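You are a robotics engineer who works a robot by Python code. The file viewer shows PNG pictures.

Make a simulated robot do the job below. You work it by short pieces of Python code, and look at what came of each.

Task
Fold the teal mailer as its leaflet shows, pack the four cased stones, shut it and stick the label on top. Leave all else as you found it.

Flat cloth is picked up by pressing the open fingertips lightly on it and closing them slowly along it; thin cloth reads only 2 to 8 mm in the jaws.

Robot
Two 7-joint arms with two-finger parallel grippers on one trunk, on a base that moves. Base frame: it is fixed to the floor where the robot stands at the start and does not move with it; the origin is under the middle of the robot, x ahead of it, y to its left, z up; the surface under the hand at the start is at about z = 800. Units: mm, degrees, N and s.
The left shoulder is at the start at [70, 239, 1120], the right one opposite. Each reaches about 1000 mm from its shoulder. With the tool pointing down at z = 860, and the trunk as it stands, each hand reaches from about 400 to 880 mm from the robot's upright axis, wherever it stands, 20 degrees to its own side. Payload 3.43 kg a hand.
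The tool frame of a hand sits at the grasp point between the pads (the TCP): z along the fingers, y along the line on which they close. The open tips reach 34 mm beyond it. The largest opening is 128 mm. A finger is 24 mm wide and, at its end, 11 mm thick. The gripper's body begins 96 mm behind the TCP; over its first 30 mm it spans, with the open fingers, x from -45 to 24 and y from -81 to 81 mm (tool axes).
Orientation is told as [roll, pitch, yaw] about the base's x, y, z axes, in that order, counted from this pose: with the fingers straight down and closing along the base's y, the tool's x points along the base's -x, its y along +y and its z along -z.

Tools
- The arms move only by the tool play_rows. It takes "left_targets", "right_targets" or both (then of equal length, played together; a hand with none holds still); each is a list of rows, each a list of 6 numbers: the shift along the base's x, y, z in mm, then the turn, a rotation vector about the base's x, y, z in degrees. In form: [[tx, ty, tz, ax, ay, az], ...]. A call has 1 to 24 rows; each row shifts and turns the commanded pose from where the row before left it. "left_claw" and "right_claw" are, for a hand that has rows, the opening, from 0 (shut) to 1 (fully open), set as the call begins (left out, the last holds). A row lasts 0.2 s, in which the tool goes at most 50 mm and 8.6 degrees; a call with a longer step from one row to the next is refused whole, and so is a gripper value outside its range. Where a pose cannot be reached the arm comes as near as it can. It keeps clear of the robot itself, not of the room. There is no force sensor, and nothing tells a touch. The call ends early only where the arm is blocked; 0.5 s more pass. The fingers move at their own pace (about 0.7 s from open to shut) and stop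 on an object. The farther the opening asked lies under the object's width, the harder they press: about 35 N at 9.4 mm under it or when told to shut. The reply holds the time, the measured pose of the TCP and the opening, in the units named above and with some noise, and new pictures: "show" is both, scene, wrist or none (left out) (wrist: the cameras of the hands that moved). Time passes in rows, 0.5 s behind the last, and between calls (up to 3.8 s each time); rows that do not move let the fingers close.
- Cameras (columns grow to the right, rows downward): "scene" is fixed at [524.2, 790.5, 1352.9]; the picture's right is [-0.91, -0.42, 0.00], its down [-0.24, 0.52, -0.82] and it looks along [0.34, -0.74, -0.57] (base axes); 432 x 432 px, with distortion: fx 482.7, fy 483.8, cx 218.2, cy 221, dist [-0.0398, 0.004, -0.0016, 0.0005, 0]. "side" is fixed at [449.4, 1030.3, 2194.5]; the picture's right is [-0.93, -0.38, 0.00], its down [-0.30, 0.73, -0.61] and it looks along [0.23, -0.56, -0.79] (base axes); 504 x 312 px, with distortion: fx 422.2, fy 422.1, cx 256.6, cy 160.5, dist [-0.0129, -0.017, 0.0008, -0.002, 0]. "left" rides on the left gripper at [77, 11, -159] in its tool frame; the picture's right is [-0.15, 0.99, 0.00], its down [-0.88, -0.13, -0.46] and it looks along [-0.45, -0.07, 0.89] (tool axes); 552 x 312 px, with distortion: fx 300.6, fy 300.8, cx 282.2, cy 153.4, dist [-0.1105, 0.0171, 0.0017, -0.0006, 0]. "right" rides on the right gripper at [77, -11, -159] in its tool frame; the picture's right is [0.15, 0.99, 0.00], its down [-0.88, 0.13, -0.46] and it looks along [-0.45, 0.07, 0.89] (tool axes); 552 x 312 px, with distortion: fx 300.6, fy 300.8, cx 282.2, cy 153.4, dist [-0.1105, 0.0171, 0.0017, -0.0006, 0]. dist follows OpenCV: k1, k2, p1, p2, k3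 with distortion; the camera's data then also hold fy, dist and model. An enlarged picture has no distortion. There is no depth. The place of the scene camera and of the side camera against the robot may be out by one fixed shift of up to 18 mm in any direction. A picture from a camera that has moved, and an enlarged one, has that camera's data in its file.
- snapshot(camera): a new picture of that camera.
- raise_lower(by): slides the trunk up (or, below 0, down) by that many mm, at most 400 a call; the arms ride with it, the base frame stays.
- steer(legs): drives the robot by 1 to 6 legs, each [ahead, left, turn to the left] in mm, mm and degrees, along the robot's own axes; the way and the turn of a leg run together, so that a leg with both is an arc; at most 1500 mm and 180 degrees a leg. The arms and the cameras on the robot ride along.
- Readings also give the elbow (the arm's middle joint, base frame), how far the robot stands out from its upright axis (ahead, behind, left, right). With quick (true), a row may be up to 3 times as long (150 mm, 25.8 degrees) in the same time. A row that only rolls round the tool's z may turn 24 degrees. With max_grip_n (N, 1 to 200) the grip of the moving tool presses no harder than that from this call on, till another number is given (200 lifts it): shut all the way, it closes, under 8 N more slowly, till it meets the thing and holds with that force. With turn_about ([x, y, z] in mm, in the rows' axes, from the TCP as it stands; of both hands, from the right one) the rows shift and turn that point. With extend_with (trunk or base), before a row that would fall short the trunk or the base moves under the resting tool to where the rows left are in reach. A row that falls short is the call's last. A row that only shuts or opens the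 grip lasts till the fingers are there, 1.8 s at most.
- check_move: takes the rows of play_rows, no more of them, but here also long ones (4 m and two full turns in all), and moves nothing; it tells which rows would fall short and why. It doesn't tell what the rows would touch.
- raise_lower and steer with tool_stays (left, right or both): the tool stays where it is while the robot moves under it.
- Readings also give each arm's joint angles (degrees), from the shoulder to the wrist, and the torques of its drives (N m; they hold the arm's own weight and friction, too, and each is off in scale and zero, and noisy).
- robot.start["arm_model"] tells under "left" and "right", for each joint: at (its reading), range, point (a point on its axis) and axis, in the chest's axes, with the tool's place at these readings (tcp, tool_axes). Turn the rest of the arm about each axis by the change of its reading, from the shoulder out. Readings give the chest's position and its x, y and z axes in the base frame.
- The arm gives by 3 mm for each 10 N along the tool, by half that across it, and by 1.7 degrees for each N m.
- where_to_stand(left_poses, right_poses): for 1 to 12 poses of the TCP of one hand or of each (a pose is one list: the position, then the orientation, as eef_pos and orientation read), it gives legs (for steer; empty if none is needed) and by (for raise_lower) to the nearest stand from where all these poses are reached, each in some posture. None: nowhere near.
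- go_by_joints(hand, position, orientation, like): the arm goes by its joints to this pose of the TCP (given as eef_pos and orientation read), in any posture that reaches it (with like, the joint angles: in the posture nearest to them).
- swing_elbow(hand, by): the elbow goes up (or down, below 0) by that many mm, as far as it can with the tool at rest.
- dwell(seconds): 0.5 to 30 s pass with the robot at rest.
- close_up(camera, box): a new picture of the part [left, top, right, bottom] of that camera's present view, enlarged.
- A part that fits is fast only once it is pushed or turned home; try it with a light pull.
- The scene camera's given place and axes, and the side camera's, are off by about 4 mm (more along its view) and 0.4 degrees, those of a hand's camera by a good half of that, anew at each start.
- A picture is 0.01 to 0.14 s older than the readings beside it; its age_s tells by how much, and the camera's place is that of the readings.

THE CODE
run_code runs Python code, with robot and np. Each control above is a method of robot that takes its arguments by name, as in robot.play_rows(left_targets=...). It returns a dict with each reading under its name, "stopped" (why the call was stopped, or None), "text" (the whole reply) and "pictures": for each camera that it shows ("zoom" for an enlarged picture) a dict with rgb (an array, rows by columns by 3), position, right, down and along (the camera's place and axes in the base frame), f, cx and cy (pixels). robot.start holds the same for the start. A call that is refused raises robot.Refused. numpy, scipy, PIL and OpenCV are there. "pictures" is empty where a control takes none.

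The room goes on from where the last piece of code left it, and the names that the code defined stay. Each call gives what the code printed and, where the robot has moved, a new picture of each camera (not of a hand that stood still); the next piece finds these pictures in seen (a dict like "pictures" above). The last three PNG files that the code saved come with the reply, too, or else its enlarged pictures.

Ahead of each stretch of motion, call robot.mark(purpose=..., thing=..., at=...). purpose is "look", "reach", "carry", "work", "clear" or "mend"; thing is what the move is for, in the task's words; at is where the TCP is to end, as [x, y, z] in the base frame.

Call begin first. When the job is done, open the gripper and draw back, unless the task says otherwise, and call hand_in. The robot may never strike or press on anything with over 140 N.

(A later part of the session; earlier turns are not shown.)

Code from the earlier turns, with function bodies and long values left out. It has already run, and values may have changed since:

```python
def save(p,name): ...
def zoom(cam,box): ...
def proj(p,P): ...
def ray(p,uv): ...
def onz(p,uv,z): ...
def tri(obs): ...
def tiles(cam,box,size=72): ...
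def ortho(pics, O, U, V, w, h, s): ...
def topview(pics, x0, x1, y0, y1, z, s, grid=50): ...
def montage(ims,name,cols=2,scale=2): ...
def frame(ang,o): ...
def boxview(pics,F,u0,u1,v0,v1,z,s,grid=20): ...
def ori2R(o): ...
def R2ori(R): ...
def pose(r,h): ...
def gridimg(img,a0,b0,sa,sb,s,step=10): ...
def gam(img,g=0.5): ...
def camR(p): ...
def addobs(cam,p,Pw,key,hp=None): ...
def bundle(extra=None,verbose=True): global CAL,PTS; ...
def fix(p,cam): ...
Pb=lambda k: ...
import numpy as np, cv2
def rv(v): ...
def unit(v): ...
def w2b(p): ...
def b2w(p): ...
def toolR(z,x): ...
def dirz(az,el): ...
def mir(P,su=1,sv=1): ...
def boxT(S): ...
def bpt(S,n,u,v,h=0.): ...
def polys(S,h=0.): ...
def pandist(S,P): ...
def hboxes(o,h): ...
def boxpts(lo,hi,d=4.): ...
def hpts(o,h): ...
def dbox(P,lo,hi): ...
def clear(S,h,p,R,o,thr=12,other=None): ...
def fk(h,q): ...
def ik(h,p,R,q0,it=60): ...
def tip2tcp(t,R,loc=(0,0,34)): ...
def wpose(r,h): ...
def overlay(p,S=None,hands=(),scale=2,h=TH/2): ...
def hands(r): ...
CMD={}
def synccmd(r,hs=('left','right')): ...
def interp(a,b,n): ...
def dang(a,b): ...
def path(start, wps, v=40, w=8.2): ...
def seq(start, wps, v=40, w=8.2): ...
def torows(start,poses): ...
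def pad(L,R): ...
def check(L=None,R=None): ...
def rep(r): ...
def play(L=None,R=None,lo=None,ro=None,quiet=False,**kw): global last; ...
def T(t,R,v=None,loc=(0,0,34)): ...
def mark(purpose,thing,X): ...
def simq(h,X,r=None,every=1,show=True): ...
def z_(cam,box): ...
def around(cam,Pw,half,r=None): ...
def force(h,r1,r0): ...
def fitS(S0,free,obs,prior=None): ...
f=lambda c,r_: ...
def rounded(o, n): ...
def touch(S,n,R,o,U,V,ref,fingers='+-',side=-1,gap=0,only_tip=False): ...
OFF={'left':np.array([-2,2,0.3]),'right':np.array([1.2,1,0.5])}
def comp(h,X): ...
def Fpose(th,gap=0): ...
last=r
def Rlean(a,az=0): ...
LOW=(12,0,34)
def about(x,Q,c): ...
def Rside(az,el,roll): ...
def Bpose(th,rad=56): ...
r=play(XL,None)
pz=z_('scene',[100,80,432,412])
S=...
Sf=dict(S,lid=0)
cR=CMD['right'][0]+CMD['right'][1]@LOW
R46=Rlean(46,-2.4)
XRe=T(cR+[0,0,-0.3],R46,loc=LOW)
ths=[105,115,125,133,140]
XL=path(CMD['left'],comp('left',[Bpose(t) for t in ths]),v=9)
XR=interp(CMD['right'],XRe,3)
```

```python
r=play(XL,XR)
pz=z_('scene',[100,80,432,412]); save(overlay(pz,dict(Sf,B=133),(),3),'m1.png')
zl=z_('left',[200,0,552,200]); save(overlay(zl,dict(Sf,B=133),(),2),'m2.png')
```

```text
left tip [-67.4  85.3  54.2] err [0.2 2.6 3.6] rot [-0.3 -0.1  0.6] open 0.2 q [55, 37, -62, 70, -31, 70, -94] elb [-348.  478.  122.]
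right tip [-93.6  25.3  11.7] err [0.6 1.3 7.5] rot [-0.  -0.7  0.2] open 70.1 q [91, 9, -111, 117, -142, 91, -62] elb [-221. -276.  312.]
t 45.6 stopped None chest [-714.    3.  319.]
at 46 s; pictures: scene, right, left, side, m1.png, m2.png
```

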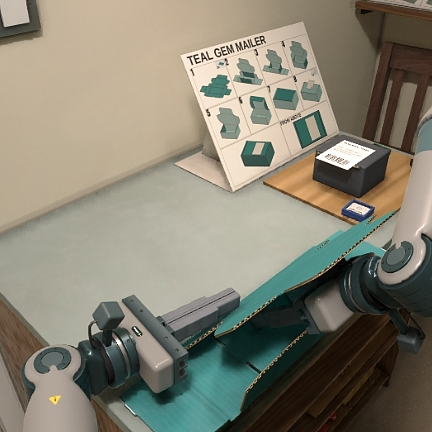

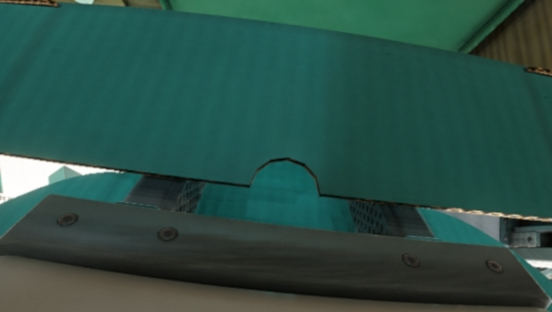

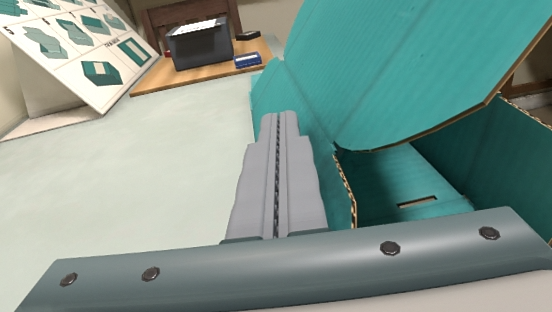

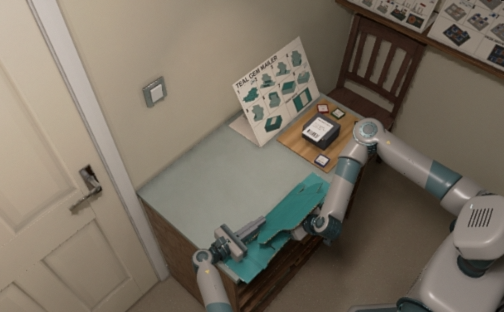

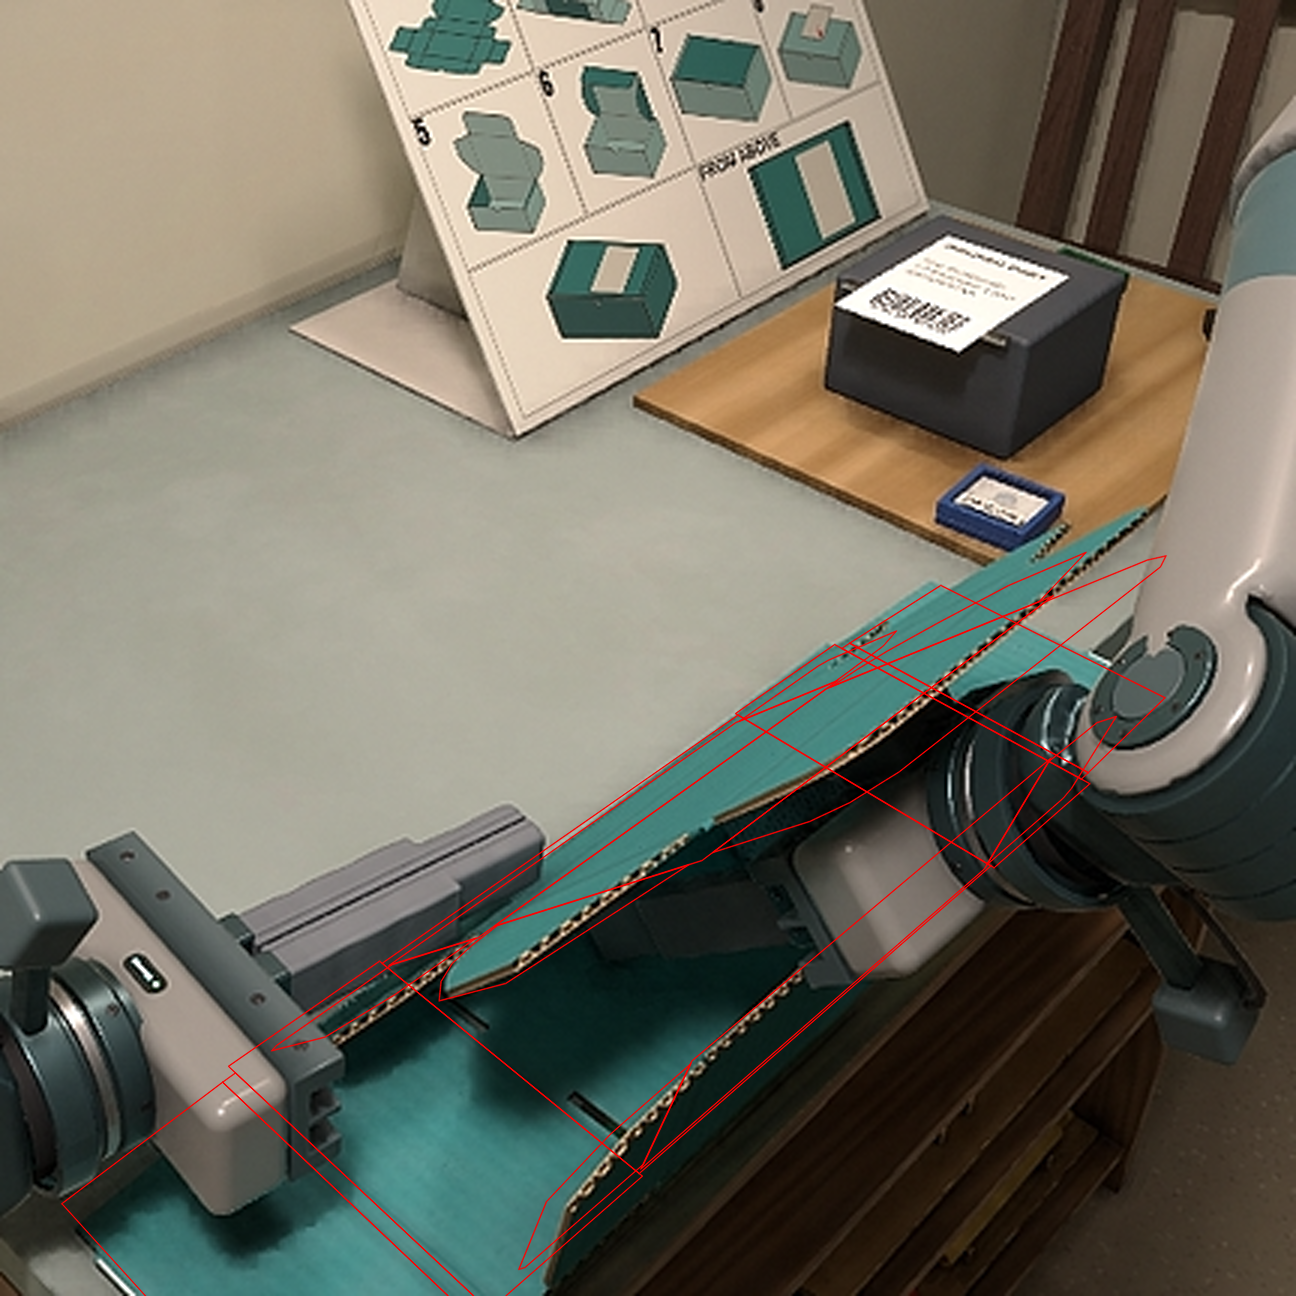

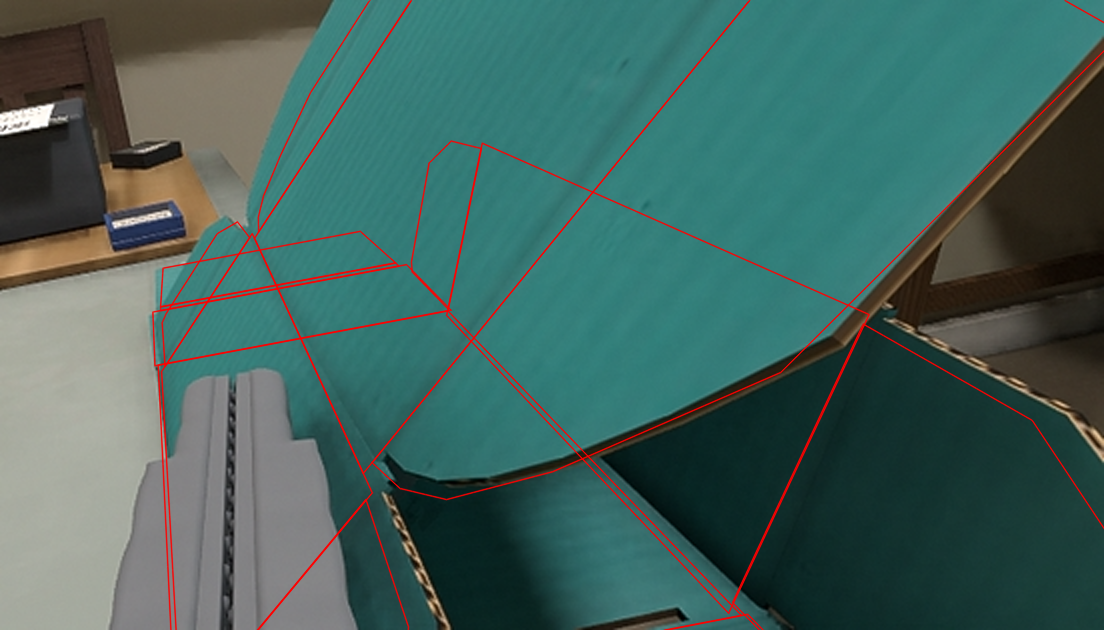

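```python
r0=last
zr0=z_('right',[200,100,400,212]); 
r=robot.dwell(seconds=15); last=r; rep(r); print(force('left',r,r0))
zr1=z_('right',[200,100,400,212]); zl1=z_('left',[200,0,552,200])
montage([zr0,zr1,zl,zl1],'m1.png',2,1.5)
```

```text
left tip [-68.6  85.   54. ] err [-0.8  2.3  3.3] rot [-0.4 -0.1  0.3] open 0.3 q [55, 37, -62, 70, -31, 70, -94] elb [-348.  478.  122.]
right tip [-93.6  25.5  11.6] err [0.6 1.5 7.4] rot [-0.  -0.7  0.2] open 70.1 q [91, 9, -111, 117, -142, 91, -62] elb [-221. -276.  312.]
t 60.6 stopped None chest [-714.    3.  319.]
[ 1.8 -0.3 -0.3]
at 61 s; pictures: scene, side, m1.png
```

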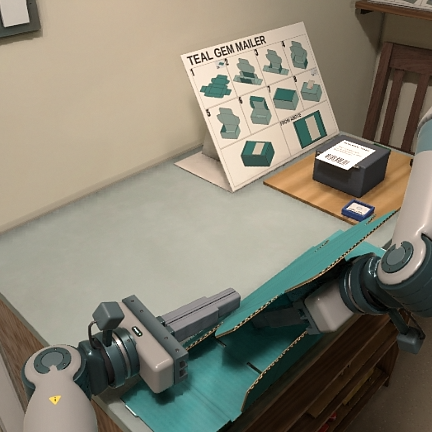

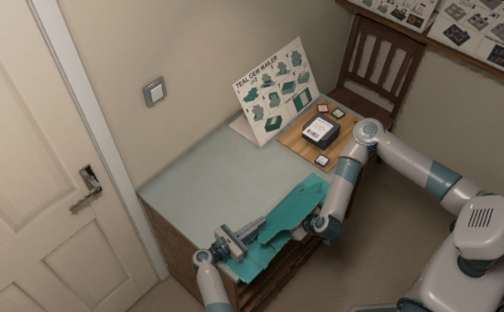

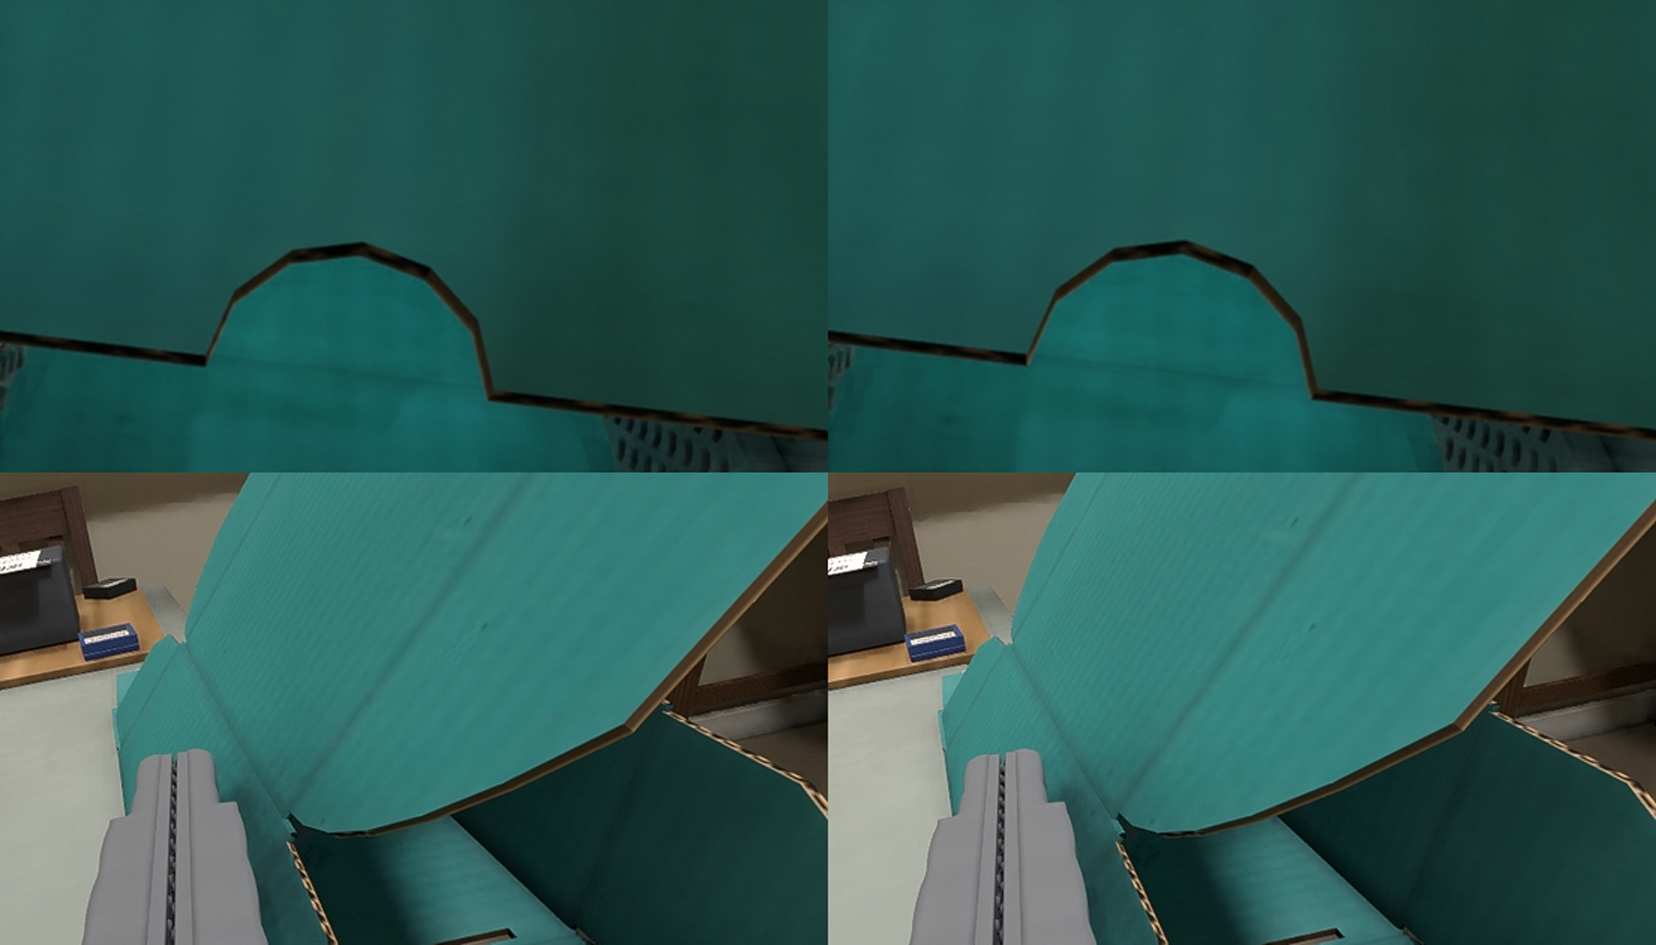

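```python
Sh=fitS(dict(Sf,B=130),['B','lid'],[(pz,f(888,623),'eBR',122,-168,0),(pz,f(1069,524),'dR',241,-161.5,0),(pz,f(446,990),'dL',198,161.5,0),(pz,f(704,829),'lid',270.5,98,0)])
RE=Rside(-92,10,0)
xe=touch(dict(Sf,B=66),'eBL',RE,0,67+34,146,(0,0,34),gap=4)
print(xe[0]+RE[:,2]*34)
XL=path(CMD['left'],comp('left',[Bpose(t) for t in (125,110,95,80,66)])+comp('left',[xe]),v=20)
for x in XL[-5:]: print(clear(dict(Sf,B=72),'left',x[0]+OFF['left'],x[1],0,thr=5))
rh=last
mark('reach','teal mailer ears',XL)
r=play(XL,None); print(rh['left_joint torques'],r['left_joint torques'])
pz=z_('scene',[100,80,432,412]); save(overlay(pz,dict(Sf,B=76),(),3),'m1.png')
```

```text
{'B': 131.4, 'lid': -0.9} res [2.1 4.8 5.7 5.7]
[ -1.5  168.8   23.52]
[('fin+', 'eBL', 1.0)]
[('fin+', 'eBL', 1.1)]
[('fin+', 'eBL', 1.2)]
[]
[]
left tip [ -1.  167.6  22.6] err [-1.9  1.3 -1. ] rot [-0.2 -0.  -0.1] open 0.7 q [59, 35, -63, 48, -33, 80, -99] elb [-325.  461.  146.]
right tip [-93.5  25.7  11.7] err [0.7 1.6 7.5] rot [-0.  -0.7  0.2] open 70.1 q [91, 9, -111, 117, -142, 91, -62] elb [-221. -276.  312.]
t 63.8 stopped None chest [-715.    4.  320.]
[24.08, 5.87, 6.64, 5.99, 1.13, 0.87, -0.05] [27.48, 6.14, 6.04, 4.51, 1.14, 0.09, -0.1]
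at 64 s; pictures: scene, left, side, m1.png
```

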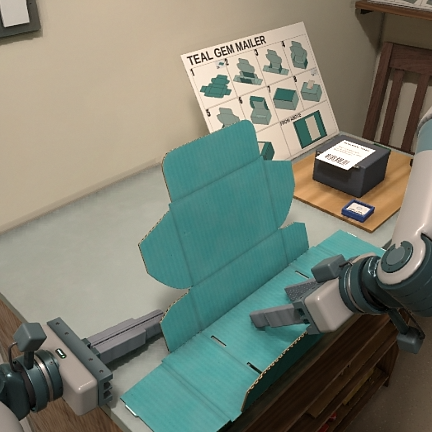

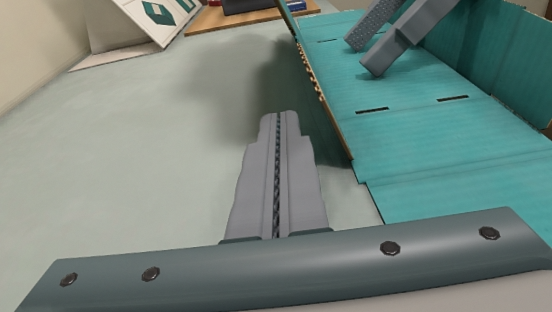

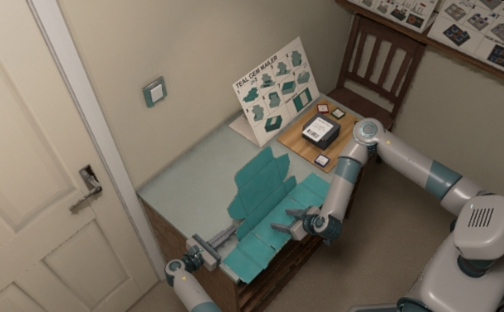

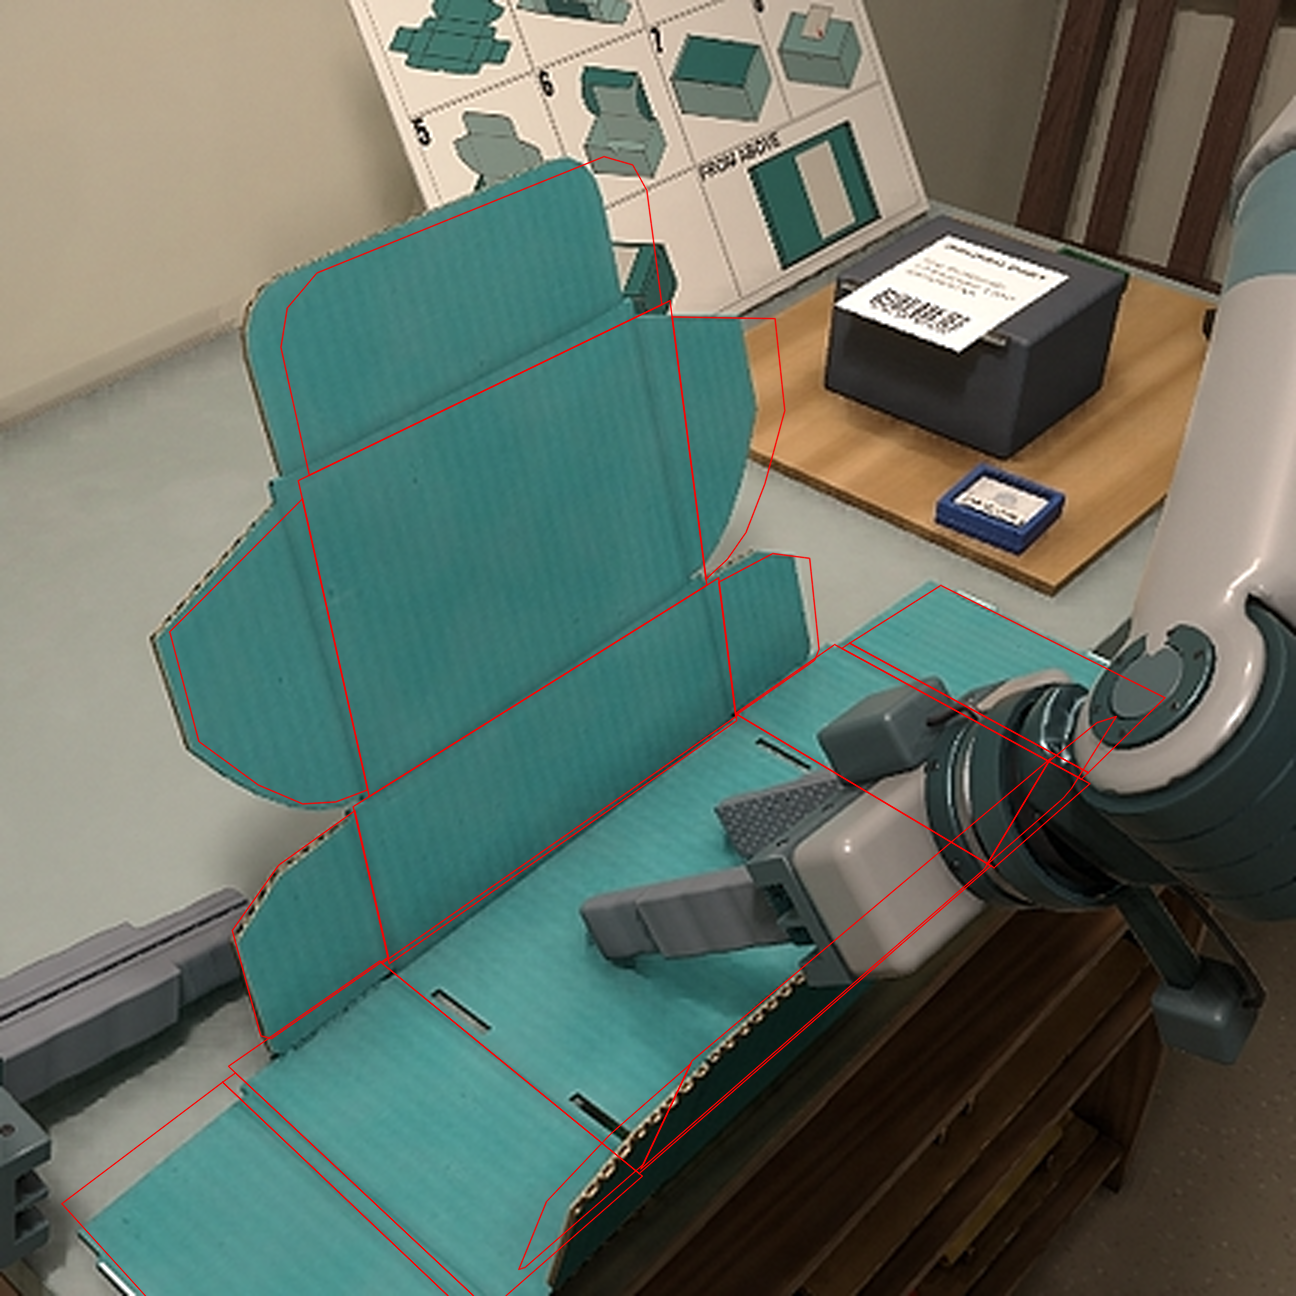

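```python
S=fitS(dict(Sf,B=74),['u','v','yaw','B','lid','F'],[(pz,f(79,1231),'iL',61.2,260,1.4),(pz,f(932,581),'iR',61.2,-260,1.4),(pz,f(240,1085),'oL',68.5,182.7,1.4),(pz,f(433,990),'base',49.5,104.5,1.4),(pz,f(571,1096),'base',-21,104.5,1.4),(pz,f(627,298),'lid',270.5,-98,1.4),(pz,f(156,637),'dL',241,161.5,1.4),(pz,f(796,555),'eBR',122,-168,1.4),(pz,f(743,320),'dR',241,-161.5,1.4),(pz,f(273,483),'lid',270.5,98,1.4),(pz,f(571,1215),'eFL',-122,168,0)])
def earpose(S,n,th,R,h=36,gap=0,rho=None):
    su=1 if n[1]=='B' else -1; sv=1 if n[2]=='L' else -1
    rho=np.interp(th,[0,90,140],[40,42,53]) if rho is None else rho
    return touch(dict(S,**{n:th}),n,R,0,su*(67+h),sv*(105.7+rho),(0,0,34),gap=gap)
RE=Rside(-90,10,0)
for n in('eBL','eFL'):
  for th in(0,30,60,90,115,138):
    x=earpose(S,n,th,RE,h=np.interp(th,[0,90],[34,24])); print(n,th,(x[0]+x[1][:,2]*34).round(0),clear(dict(S,**{n:th}),'left',*x,0,thr=6,other=('right',*wpose(last,'right'),70)),[c for c in clear(dict(S,**{n:th}),'right',*wpose(last,'right'),70,thr=9) if c[1]==n])
```

```text
{'u': -111.6, 'v': 25.7, 'yaw': -0.2, 'B': 71.9, 'lid': -1.7, 'F': 78.9} res [1.1 0.6 1.  1.4 1.  2.2 1.  0.8 2.1 0.6 1.5]
eBL 0 [-17. 171.  28.] [('tip+', 'eBL', -0.0)] []
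eBL 30 [-43. 173.  33.] [('tip+', 'eBL', -1.4)] []
eBL 60 [-65. 160.  37.] [('tip+', 'eBL', -1.3), ('tip-', 'eBL', 3.8)] []
eBL 90 [-77. 135.  37.] [('tip+', 'eBL', -0.0), ('tip-', 'eBL', 0.0)] []
eBL 115 [-80. 116.  38.] [('tip+', 'eBL', 3.1), ('tip-', 'eBL', -1.3)] []
eBL 138 [-77.  98.  37.] [('tip-', 'eBL', -1.3)] []
eFL 0 [-200.  172.   32.] [('tip-', 'eFL', 0.0)] []
eFL 30 [-174.  173.   33.] [('tip-', 'eFL', -1.3)] []
eFL 60 [-152.  159.   34.] [('tip+', 'eFL', 3.8), ('tip-', 'eFL', -1.3)] []
eFL 90 [-142.  135.   33.] [('tip+', 'eFL', -0.0), ('tip-', 'eFL', 0.0)] []
eFL 115 [-138.  116.   34.] [('tip+', 'eFL', -1.3), ('tip-', 'eFL', 3.3)] []
eFL 138 [-143.   98.   33.] [('tip+', 'eFL', -1.4), ('tip+', 'O:fin+', 16.1), ('tip-', 'O:fin+', 16.2)] [('fin+', 'eFL', 4.1)]
at 64 s; pictures: none, as the robot has not moved
```

```python
OFF['left']=np.array([-2,1.8,0])
def earsweep(S,n,R,ths): return [earpose(S,n,th,R,h=np.interp(th,[0,90],[34,24])) for th in ths]
XL=path(CMD['left'],comp('left',earsweep(S,'eBL',RE,[0,15,30,45,60,75,90,105,120,130,140])),v=14)
mark('work','teal mailer ears',XL)
l0=last
r=play(XL,None); print(r['left_joint torques'])
pz=z_('scene',[130,230,310,410]); save(overlay(pz,dict(S,eBL=135),(),3),'m1.png')
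zl=z_('left',[150,0,450,170]); save(overlay(zl,dict(S,eBL=135),(),2),'m2.png')
```

```text
left tip [-76.9  97.   38.1] err [-3.   2.2  1. ] rot [-0.2  0.1  0.1] open 0.0 q [53, 44, -63, 81, -34, 57, -90] elb [-381.  512.  132.]
right tip [-93.5  25.5  11.7] err [0.6 1.5 7.5] rot [-0.  -0.7  0.2] open 70.2 q [91, 9, -111, 117, -142, 91, -62] elb [-221. -276.  312.]
t 66.7 stopped None chest [-717.    1.  320.]
[22.94, 7.69, 8.09, 4.79, 1.0, -0.23, -0.1]
at 67 s; pictures: scene, left, side, m1.png, m2.png
```

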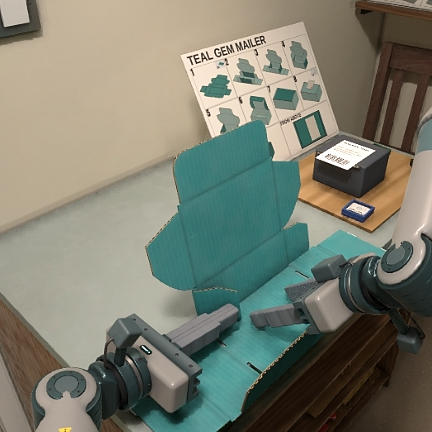

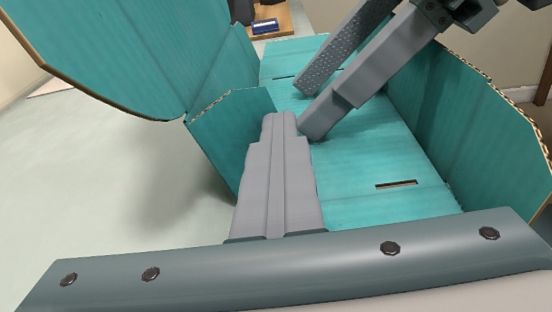

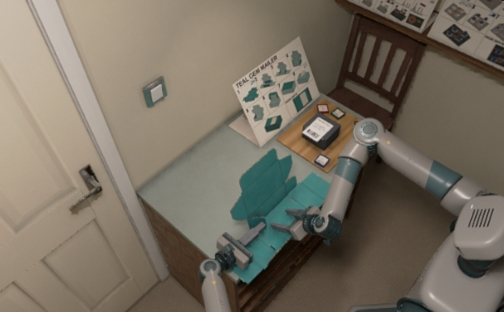

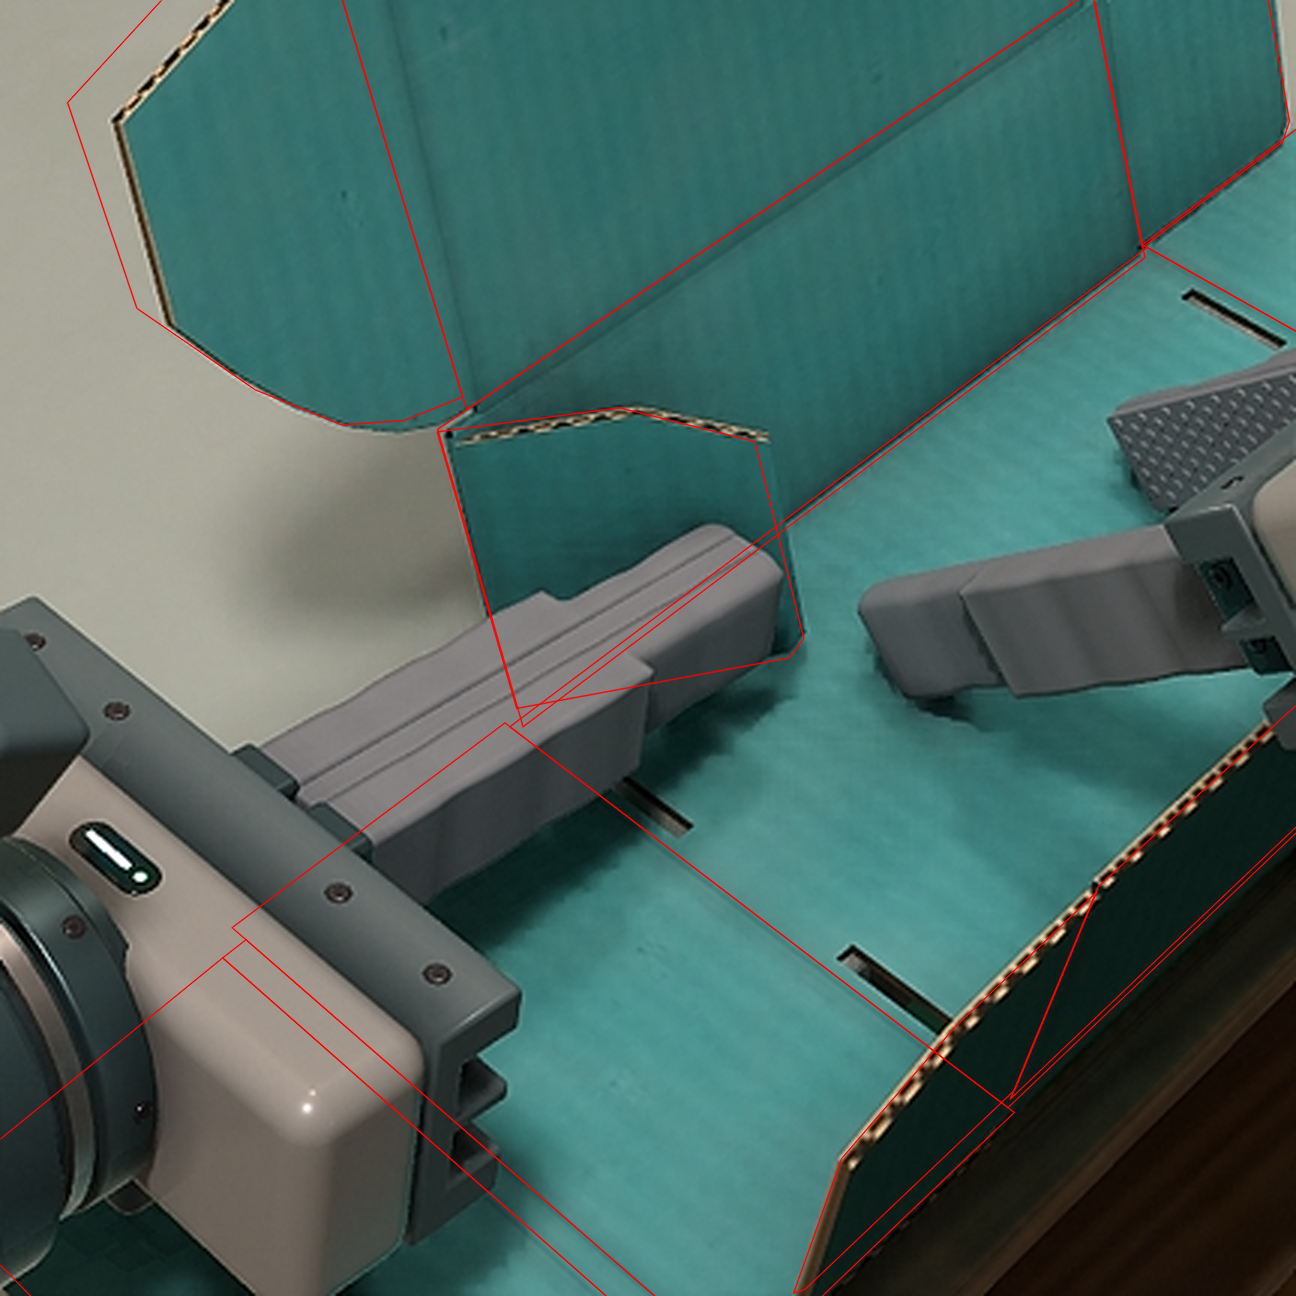

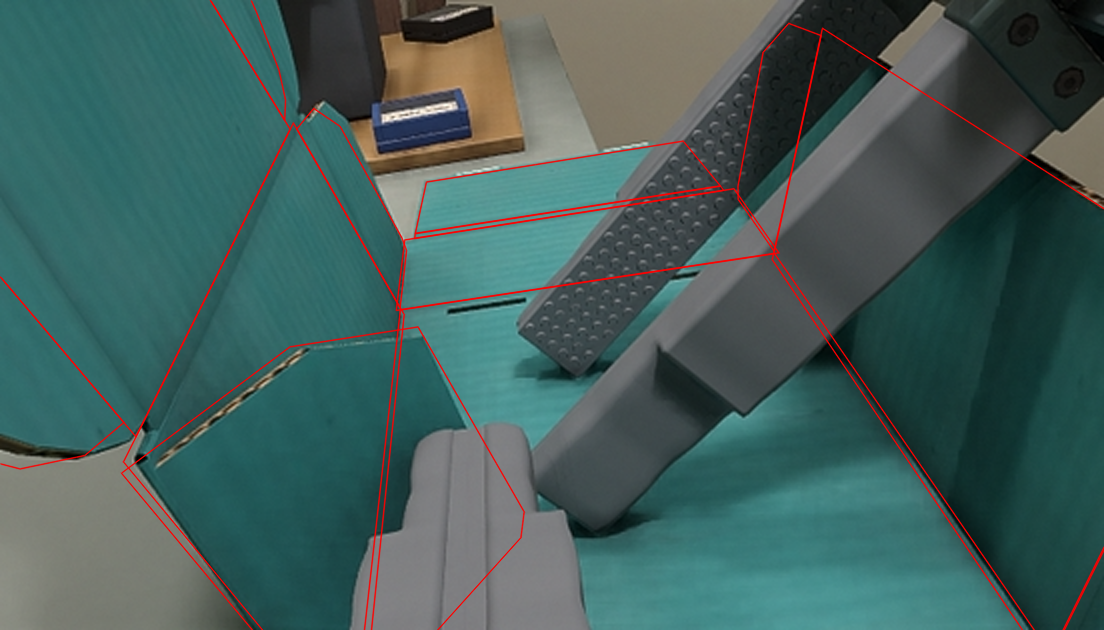

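```python
S['B']=73
xb=earpose(S,'eBL',149,RE,h=24,rho=53)
ef=earsweep(S,'eFL',RE,[0,15,30,45,60,75,90,105,120,135])+[earpose(S,'eFL',149,RE,h=24,rho=53)]
e0=earpose(S,'eFL',0,RE,h=34,gap=6)
go=path(xb,[T([-80,135,37],RE),T([-105,196,35],RE),T([-160,211,33],RE),T([-200,207,32],RE),(e0[0],RE)],v=32)
for x in go: print((x[0]+RE[:,2]*34).round(0),clear(dict(S,eBL=140),'left',*x,0,thr=7))
XL1=comp('left',[xb]*5); XL2=comp('left',go); XL3=path(XL2[-1],comp('left',ef),v=14)
print([c for c in clear(dict(S,eFL=149),'right',*wpose(last,'right'),46,thr=9) if c[1]=='eFL'])
check(XL1[:1]+XL2+XL3)
```

```text
[-78. 121.  36.] []
[-86. 150.  37.] []
[-98. 178.  36.] []
[-116.  199.   35.] []
[-145.  207.   34.] []
[-175.  209.   33.] []
[-201.  202.   32.] [('tip-', 'eFL', 5.3)]
[-205.  172.   31.] [('tip-', 'eFL', 6.0)]
[('fin+', 'eFL', 8.8)]
left 19 every row is in reach
at 67 s; pictures: scene, side
```

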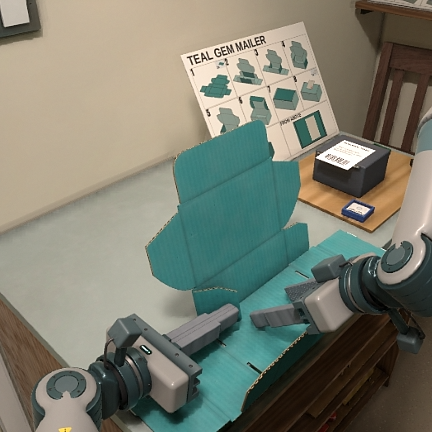

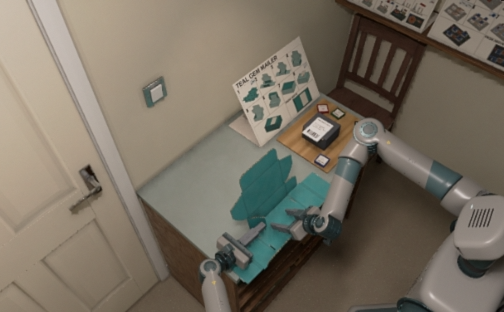

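```python
go=path(xb,[T([-80,135,37],RE),T([-105,196,35],RE),T([-160,214,33],RE),T([-208,212,32],RE)],v=32)
go+=seq(go[-1],[T([-209,190,31],RE),e0],v=25)
XL2=comp('left',go); XL3=path(XL2[-1],comp('left',ef),v=14)
r=play(XL1,None,quiet=True); zl0=z_('left',[150,0,450,170]); print(r['left_joint torques'])
r=play(XL2+XL3+[XL3[-1]]*3,[CMD['right']],ro=46); print(r['left_joint torques'])
pz=z_('scene',[150,230,350,430]); save(overlay(pz,dict(S,eBL=88,eFL=148),(),3),'m1.png')
zl=z_('left',[100,0,500,226]); montage([overlay(zl0,dict(S,eBL=148),(),1.5),overlay(zl,dict(S,eBL=88,eFL=148),(),1.5)],'m2.png',2,1)
```

```text
[23.16, 7.9, 7.57, 5.31, 0.86, -0.22, -0.02]
left tip [-147.2   90.8   33.5] err [-1.5  1.4  1.5] rot [-0.1 -0.   0.2] open 0.0 q [48, 50, -65, 96, -34, 49, -89] elb [-422.  553.  132.]
right tip [-93.5  25.8  11.7] err [0.6 1.8 7.5] rot [-0.  -0.7  0.2] open 46.1 q [91, 9, -111, 117, -142, 91, -62] elb [-222. -278.  314.]
t 72.2 stopped None chest [-716.    2.  320.]
[20.01, 8.26, 8.29, 5.49, 1.02, -0.02, -0.14]
at 72 s; pictures: scene, right, left, side, m1.png, m2.png
```

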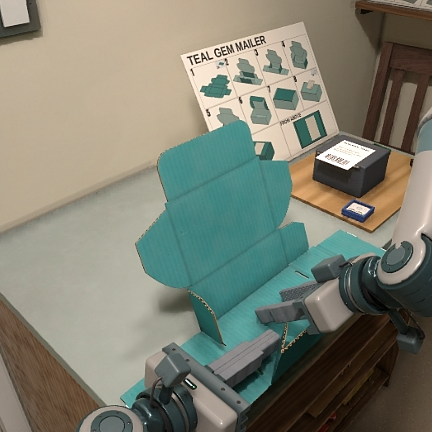

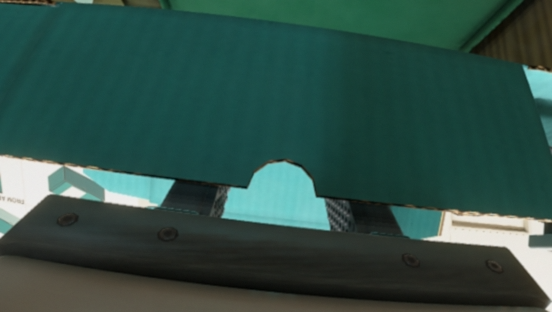

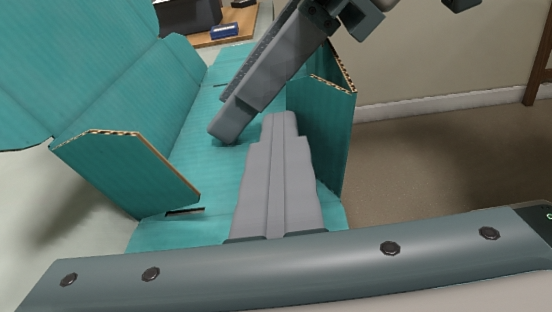

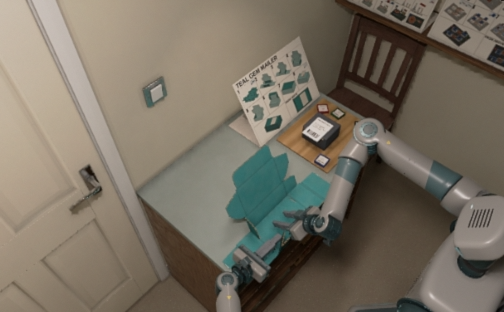

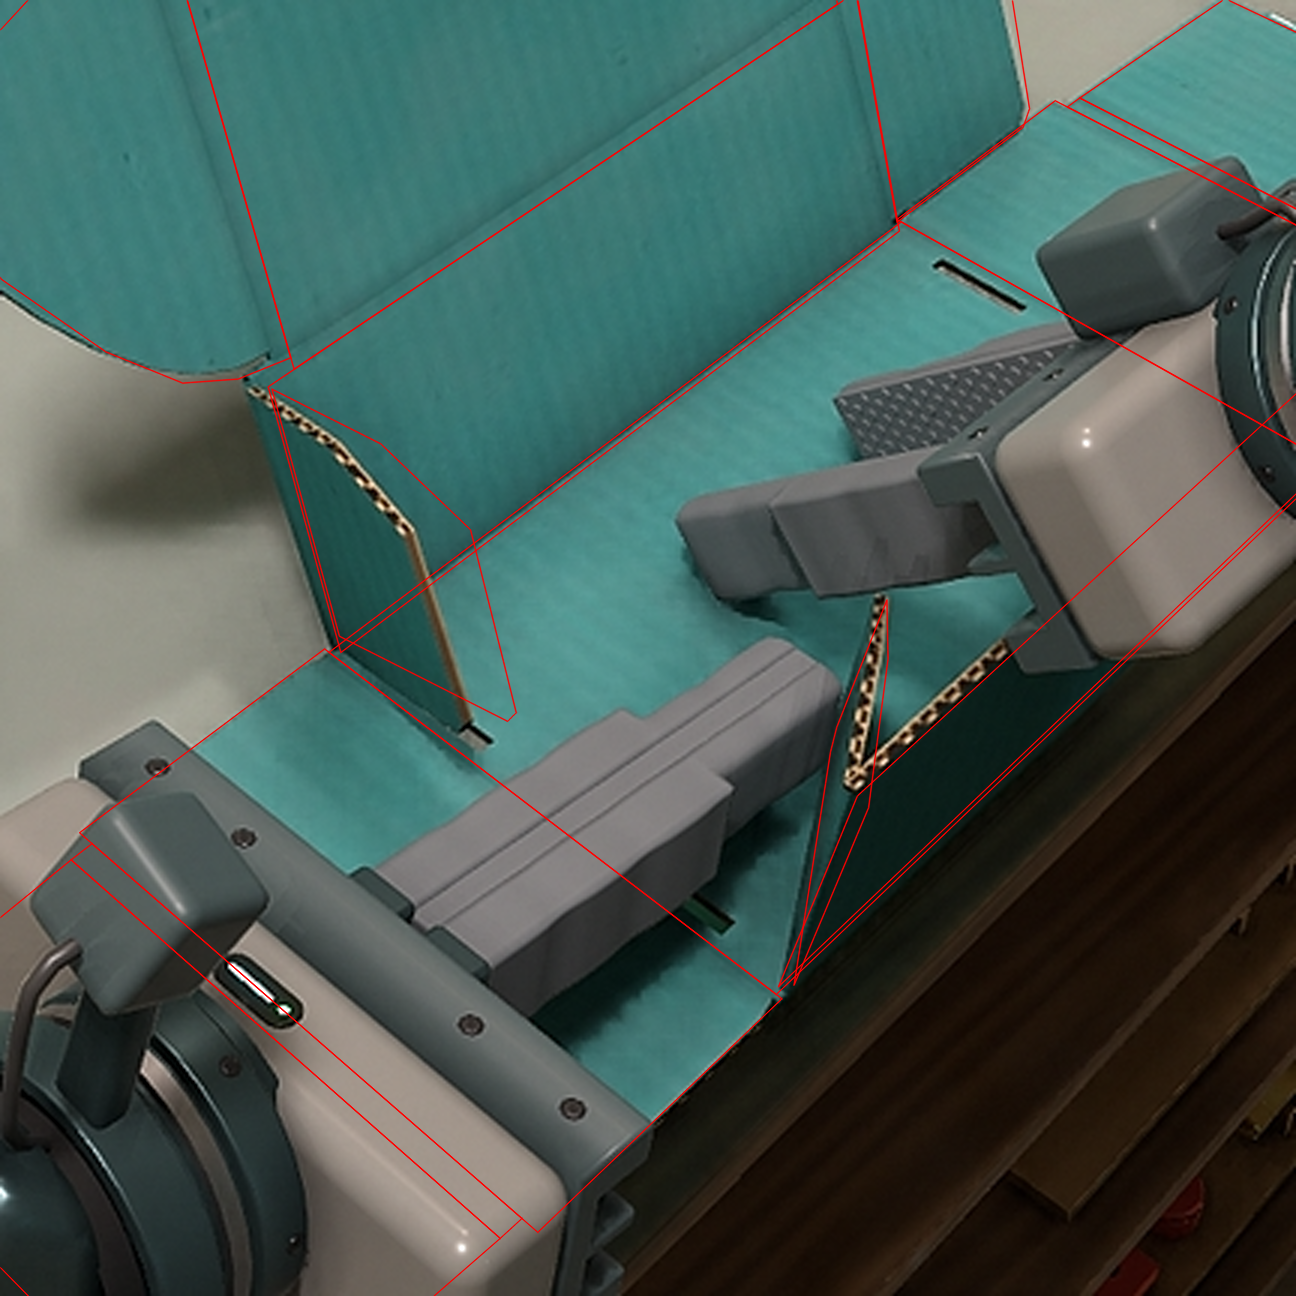

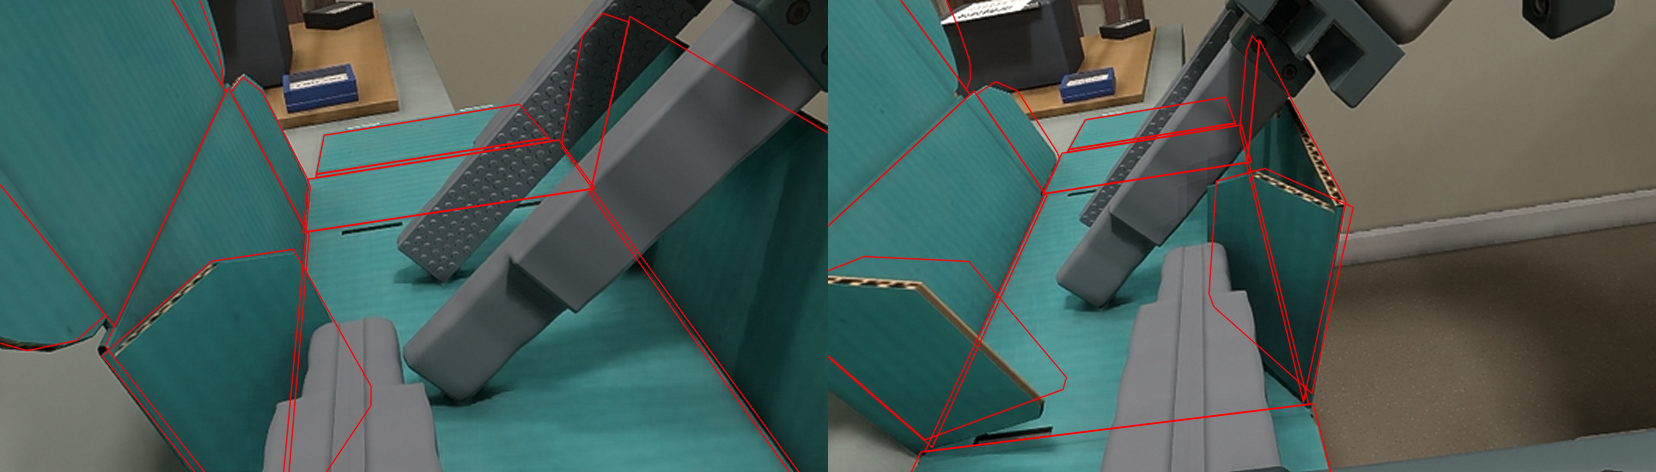

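```python
S.update(B=70,eBL=77,eFL=79,F=79,lid=-1.5)
RP=Rside(-90,30,0)
def Wb(S,u,v,z): p=bpt(dict(S,tilt=0),'base',u,v); return np.array([p[0],p[1],z])
LL=(-12,0,34)
def Lpin(o,back=0,dz=0,vt=62): # front pad at U_b=6
    return T(Wb(S,6+o/2,vt,3+dz)-RP[:,2]*back,RP,loc=LL)
print(RP)
Rq=Rside(-90,22,0)
XL=path(CMD['left'],comp('left',[T([-140,140,35],RE),T([-115,190,48],Rq),T([-70,190,58],RP)]),v=30)
XLb=seq(XL[-1],comp('left',[Lpin(96,90,3),Lpin(96,0,3)]),v=30)
for x in XL: print((x[0]+x[1][:,2]*34).round(0),clear(dict(S,eFL=140),'left',x[0]+OFF['left'],x[1],0,thr=6))
for x in [XL[-1]]+XLb: print((x[0]+x[1][:,2]*34).round(0),clear(S,'left',x[0]+OFF['left'],x[1],96,thr=7,other=('right',*wpose(last,'right'),46)))
print(clear(dict(S,B=88),'left',*Lpin(64),64,thr=7))
check(XL+XLb)
```

```text
[[ 0.   -1.    0.  ]
 [-0.5  -0.   -0.87]
 [ 0.87  0.   -0.5 ]]
[-142.  115.   33.] []
[-137.  140.   35.] []
[-126.  162.   41.] []
[-115.  184.   47.] []
[-93. 188.  53.] []
[-68. 188.  58.] []
[-68. 188.  58.] []
[-62. 173.  60.] []
[-55. 158.  61.] []
[-55. 132.  46.] [('tip+', 'eFL', 5.1)]
[-55. 106.  31.] [('tip+', 'eFL', 5.1), ('fin+', 'eFL', 4.1)]
[-55.  80.  16.] [('tip+', 'base', 3.2), ('tip+', 'table', 6.0), ('tip+', 'O:tip+', 14.8), ('fin+', 'eFL', -0.2), ('tip-', 'table', 6.0)]
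[('tip+', 'base', 0.2), ('tip+', 'table', 3.0), ('fin+', 'eFL', -0.6), ('fin+', 'eBL', 0.4), ('tip-', 'base', 2.0), ('tip-', 'B', -0.1), ('tip-', 'eBL', 1.4), ('tip-', 'table', 3.0), ('fin-', 'B', -0.4), ('fin-', 'eBL', -0.3)]
left 11 every row is in reach
at 72 s; pictures: scene, side
```

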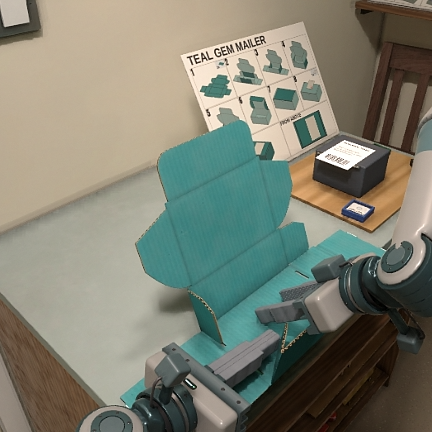

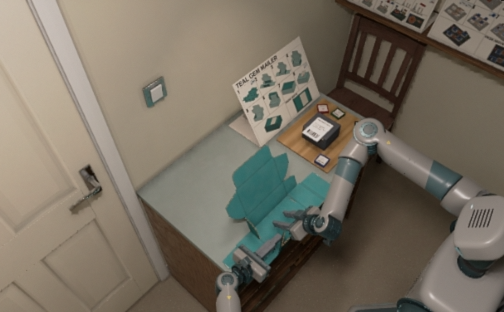

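```python
mark('reach','teal mailer back wall',XLb)
r=play(XL[:2],None,quiet=True)
r=play(XL[2:]+XLb,None,lo=96)
pz=z_('scene',[150,230,350,430]); save(overlay(pz,S,hands(r)[:1],3),'m1.png')
zl=z_('left',[100,0,500,226]); save(overlay(zl,S,(),2),'m2.png')
```

```text
left tip [-56.2  81.2  16.4] err [-0.7  1.6 -0.1] rot [-0.2 -0.  -0.1] open 95.4 q [65, 42, -75, 84, -52, 54, -71] elb [-335.  503.  186.]
right tip [-93.6  25.7  11.7] err [0.6 1.7 7.5] rot [-0.  -0.7  0.2] open 46.4 q [91, 9, -111, 117, -142, 91, -62] elb [-220. -276.  312.]
t 75.6 stopped None chest [-716.    2.  318.]
at 76 s; pictures: scene, left, side, m1.png, m2.png
```

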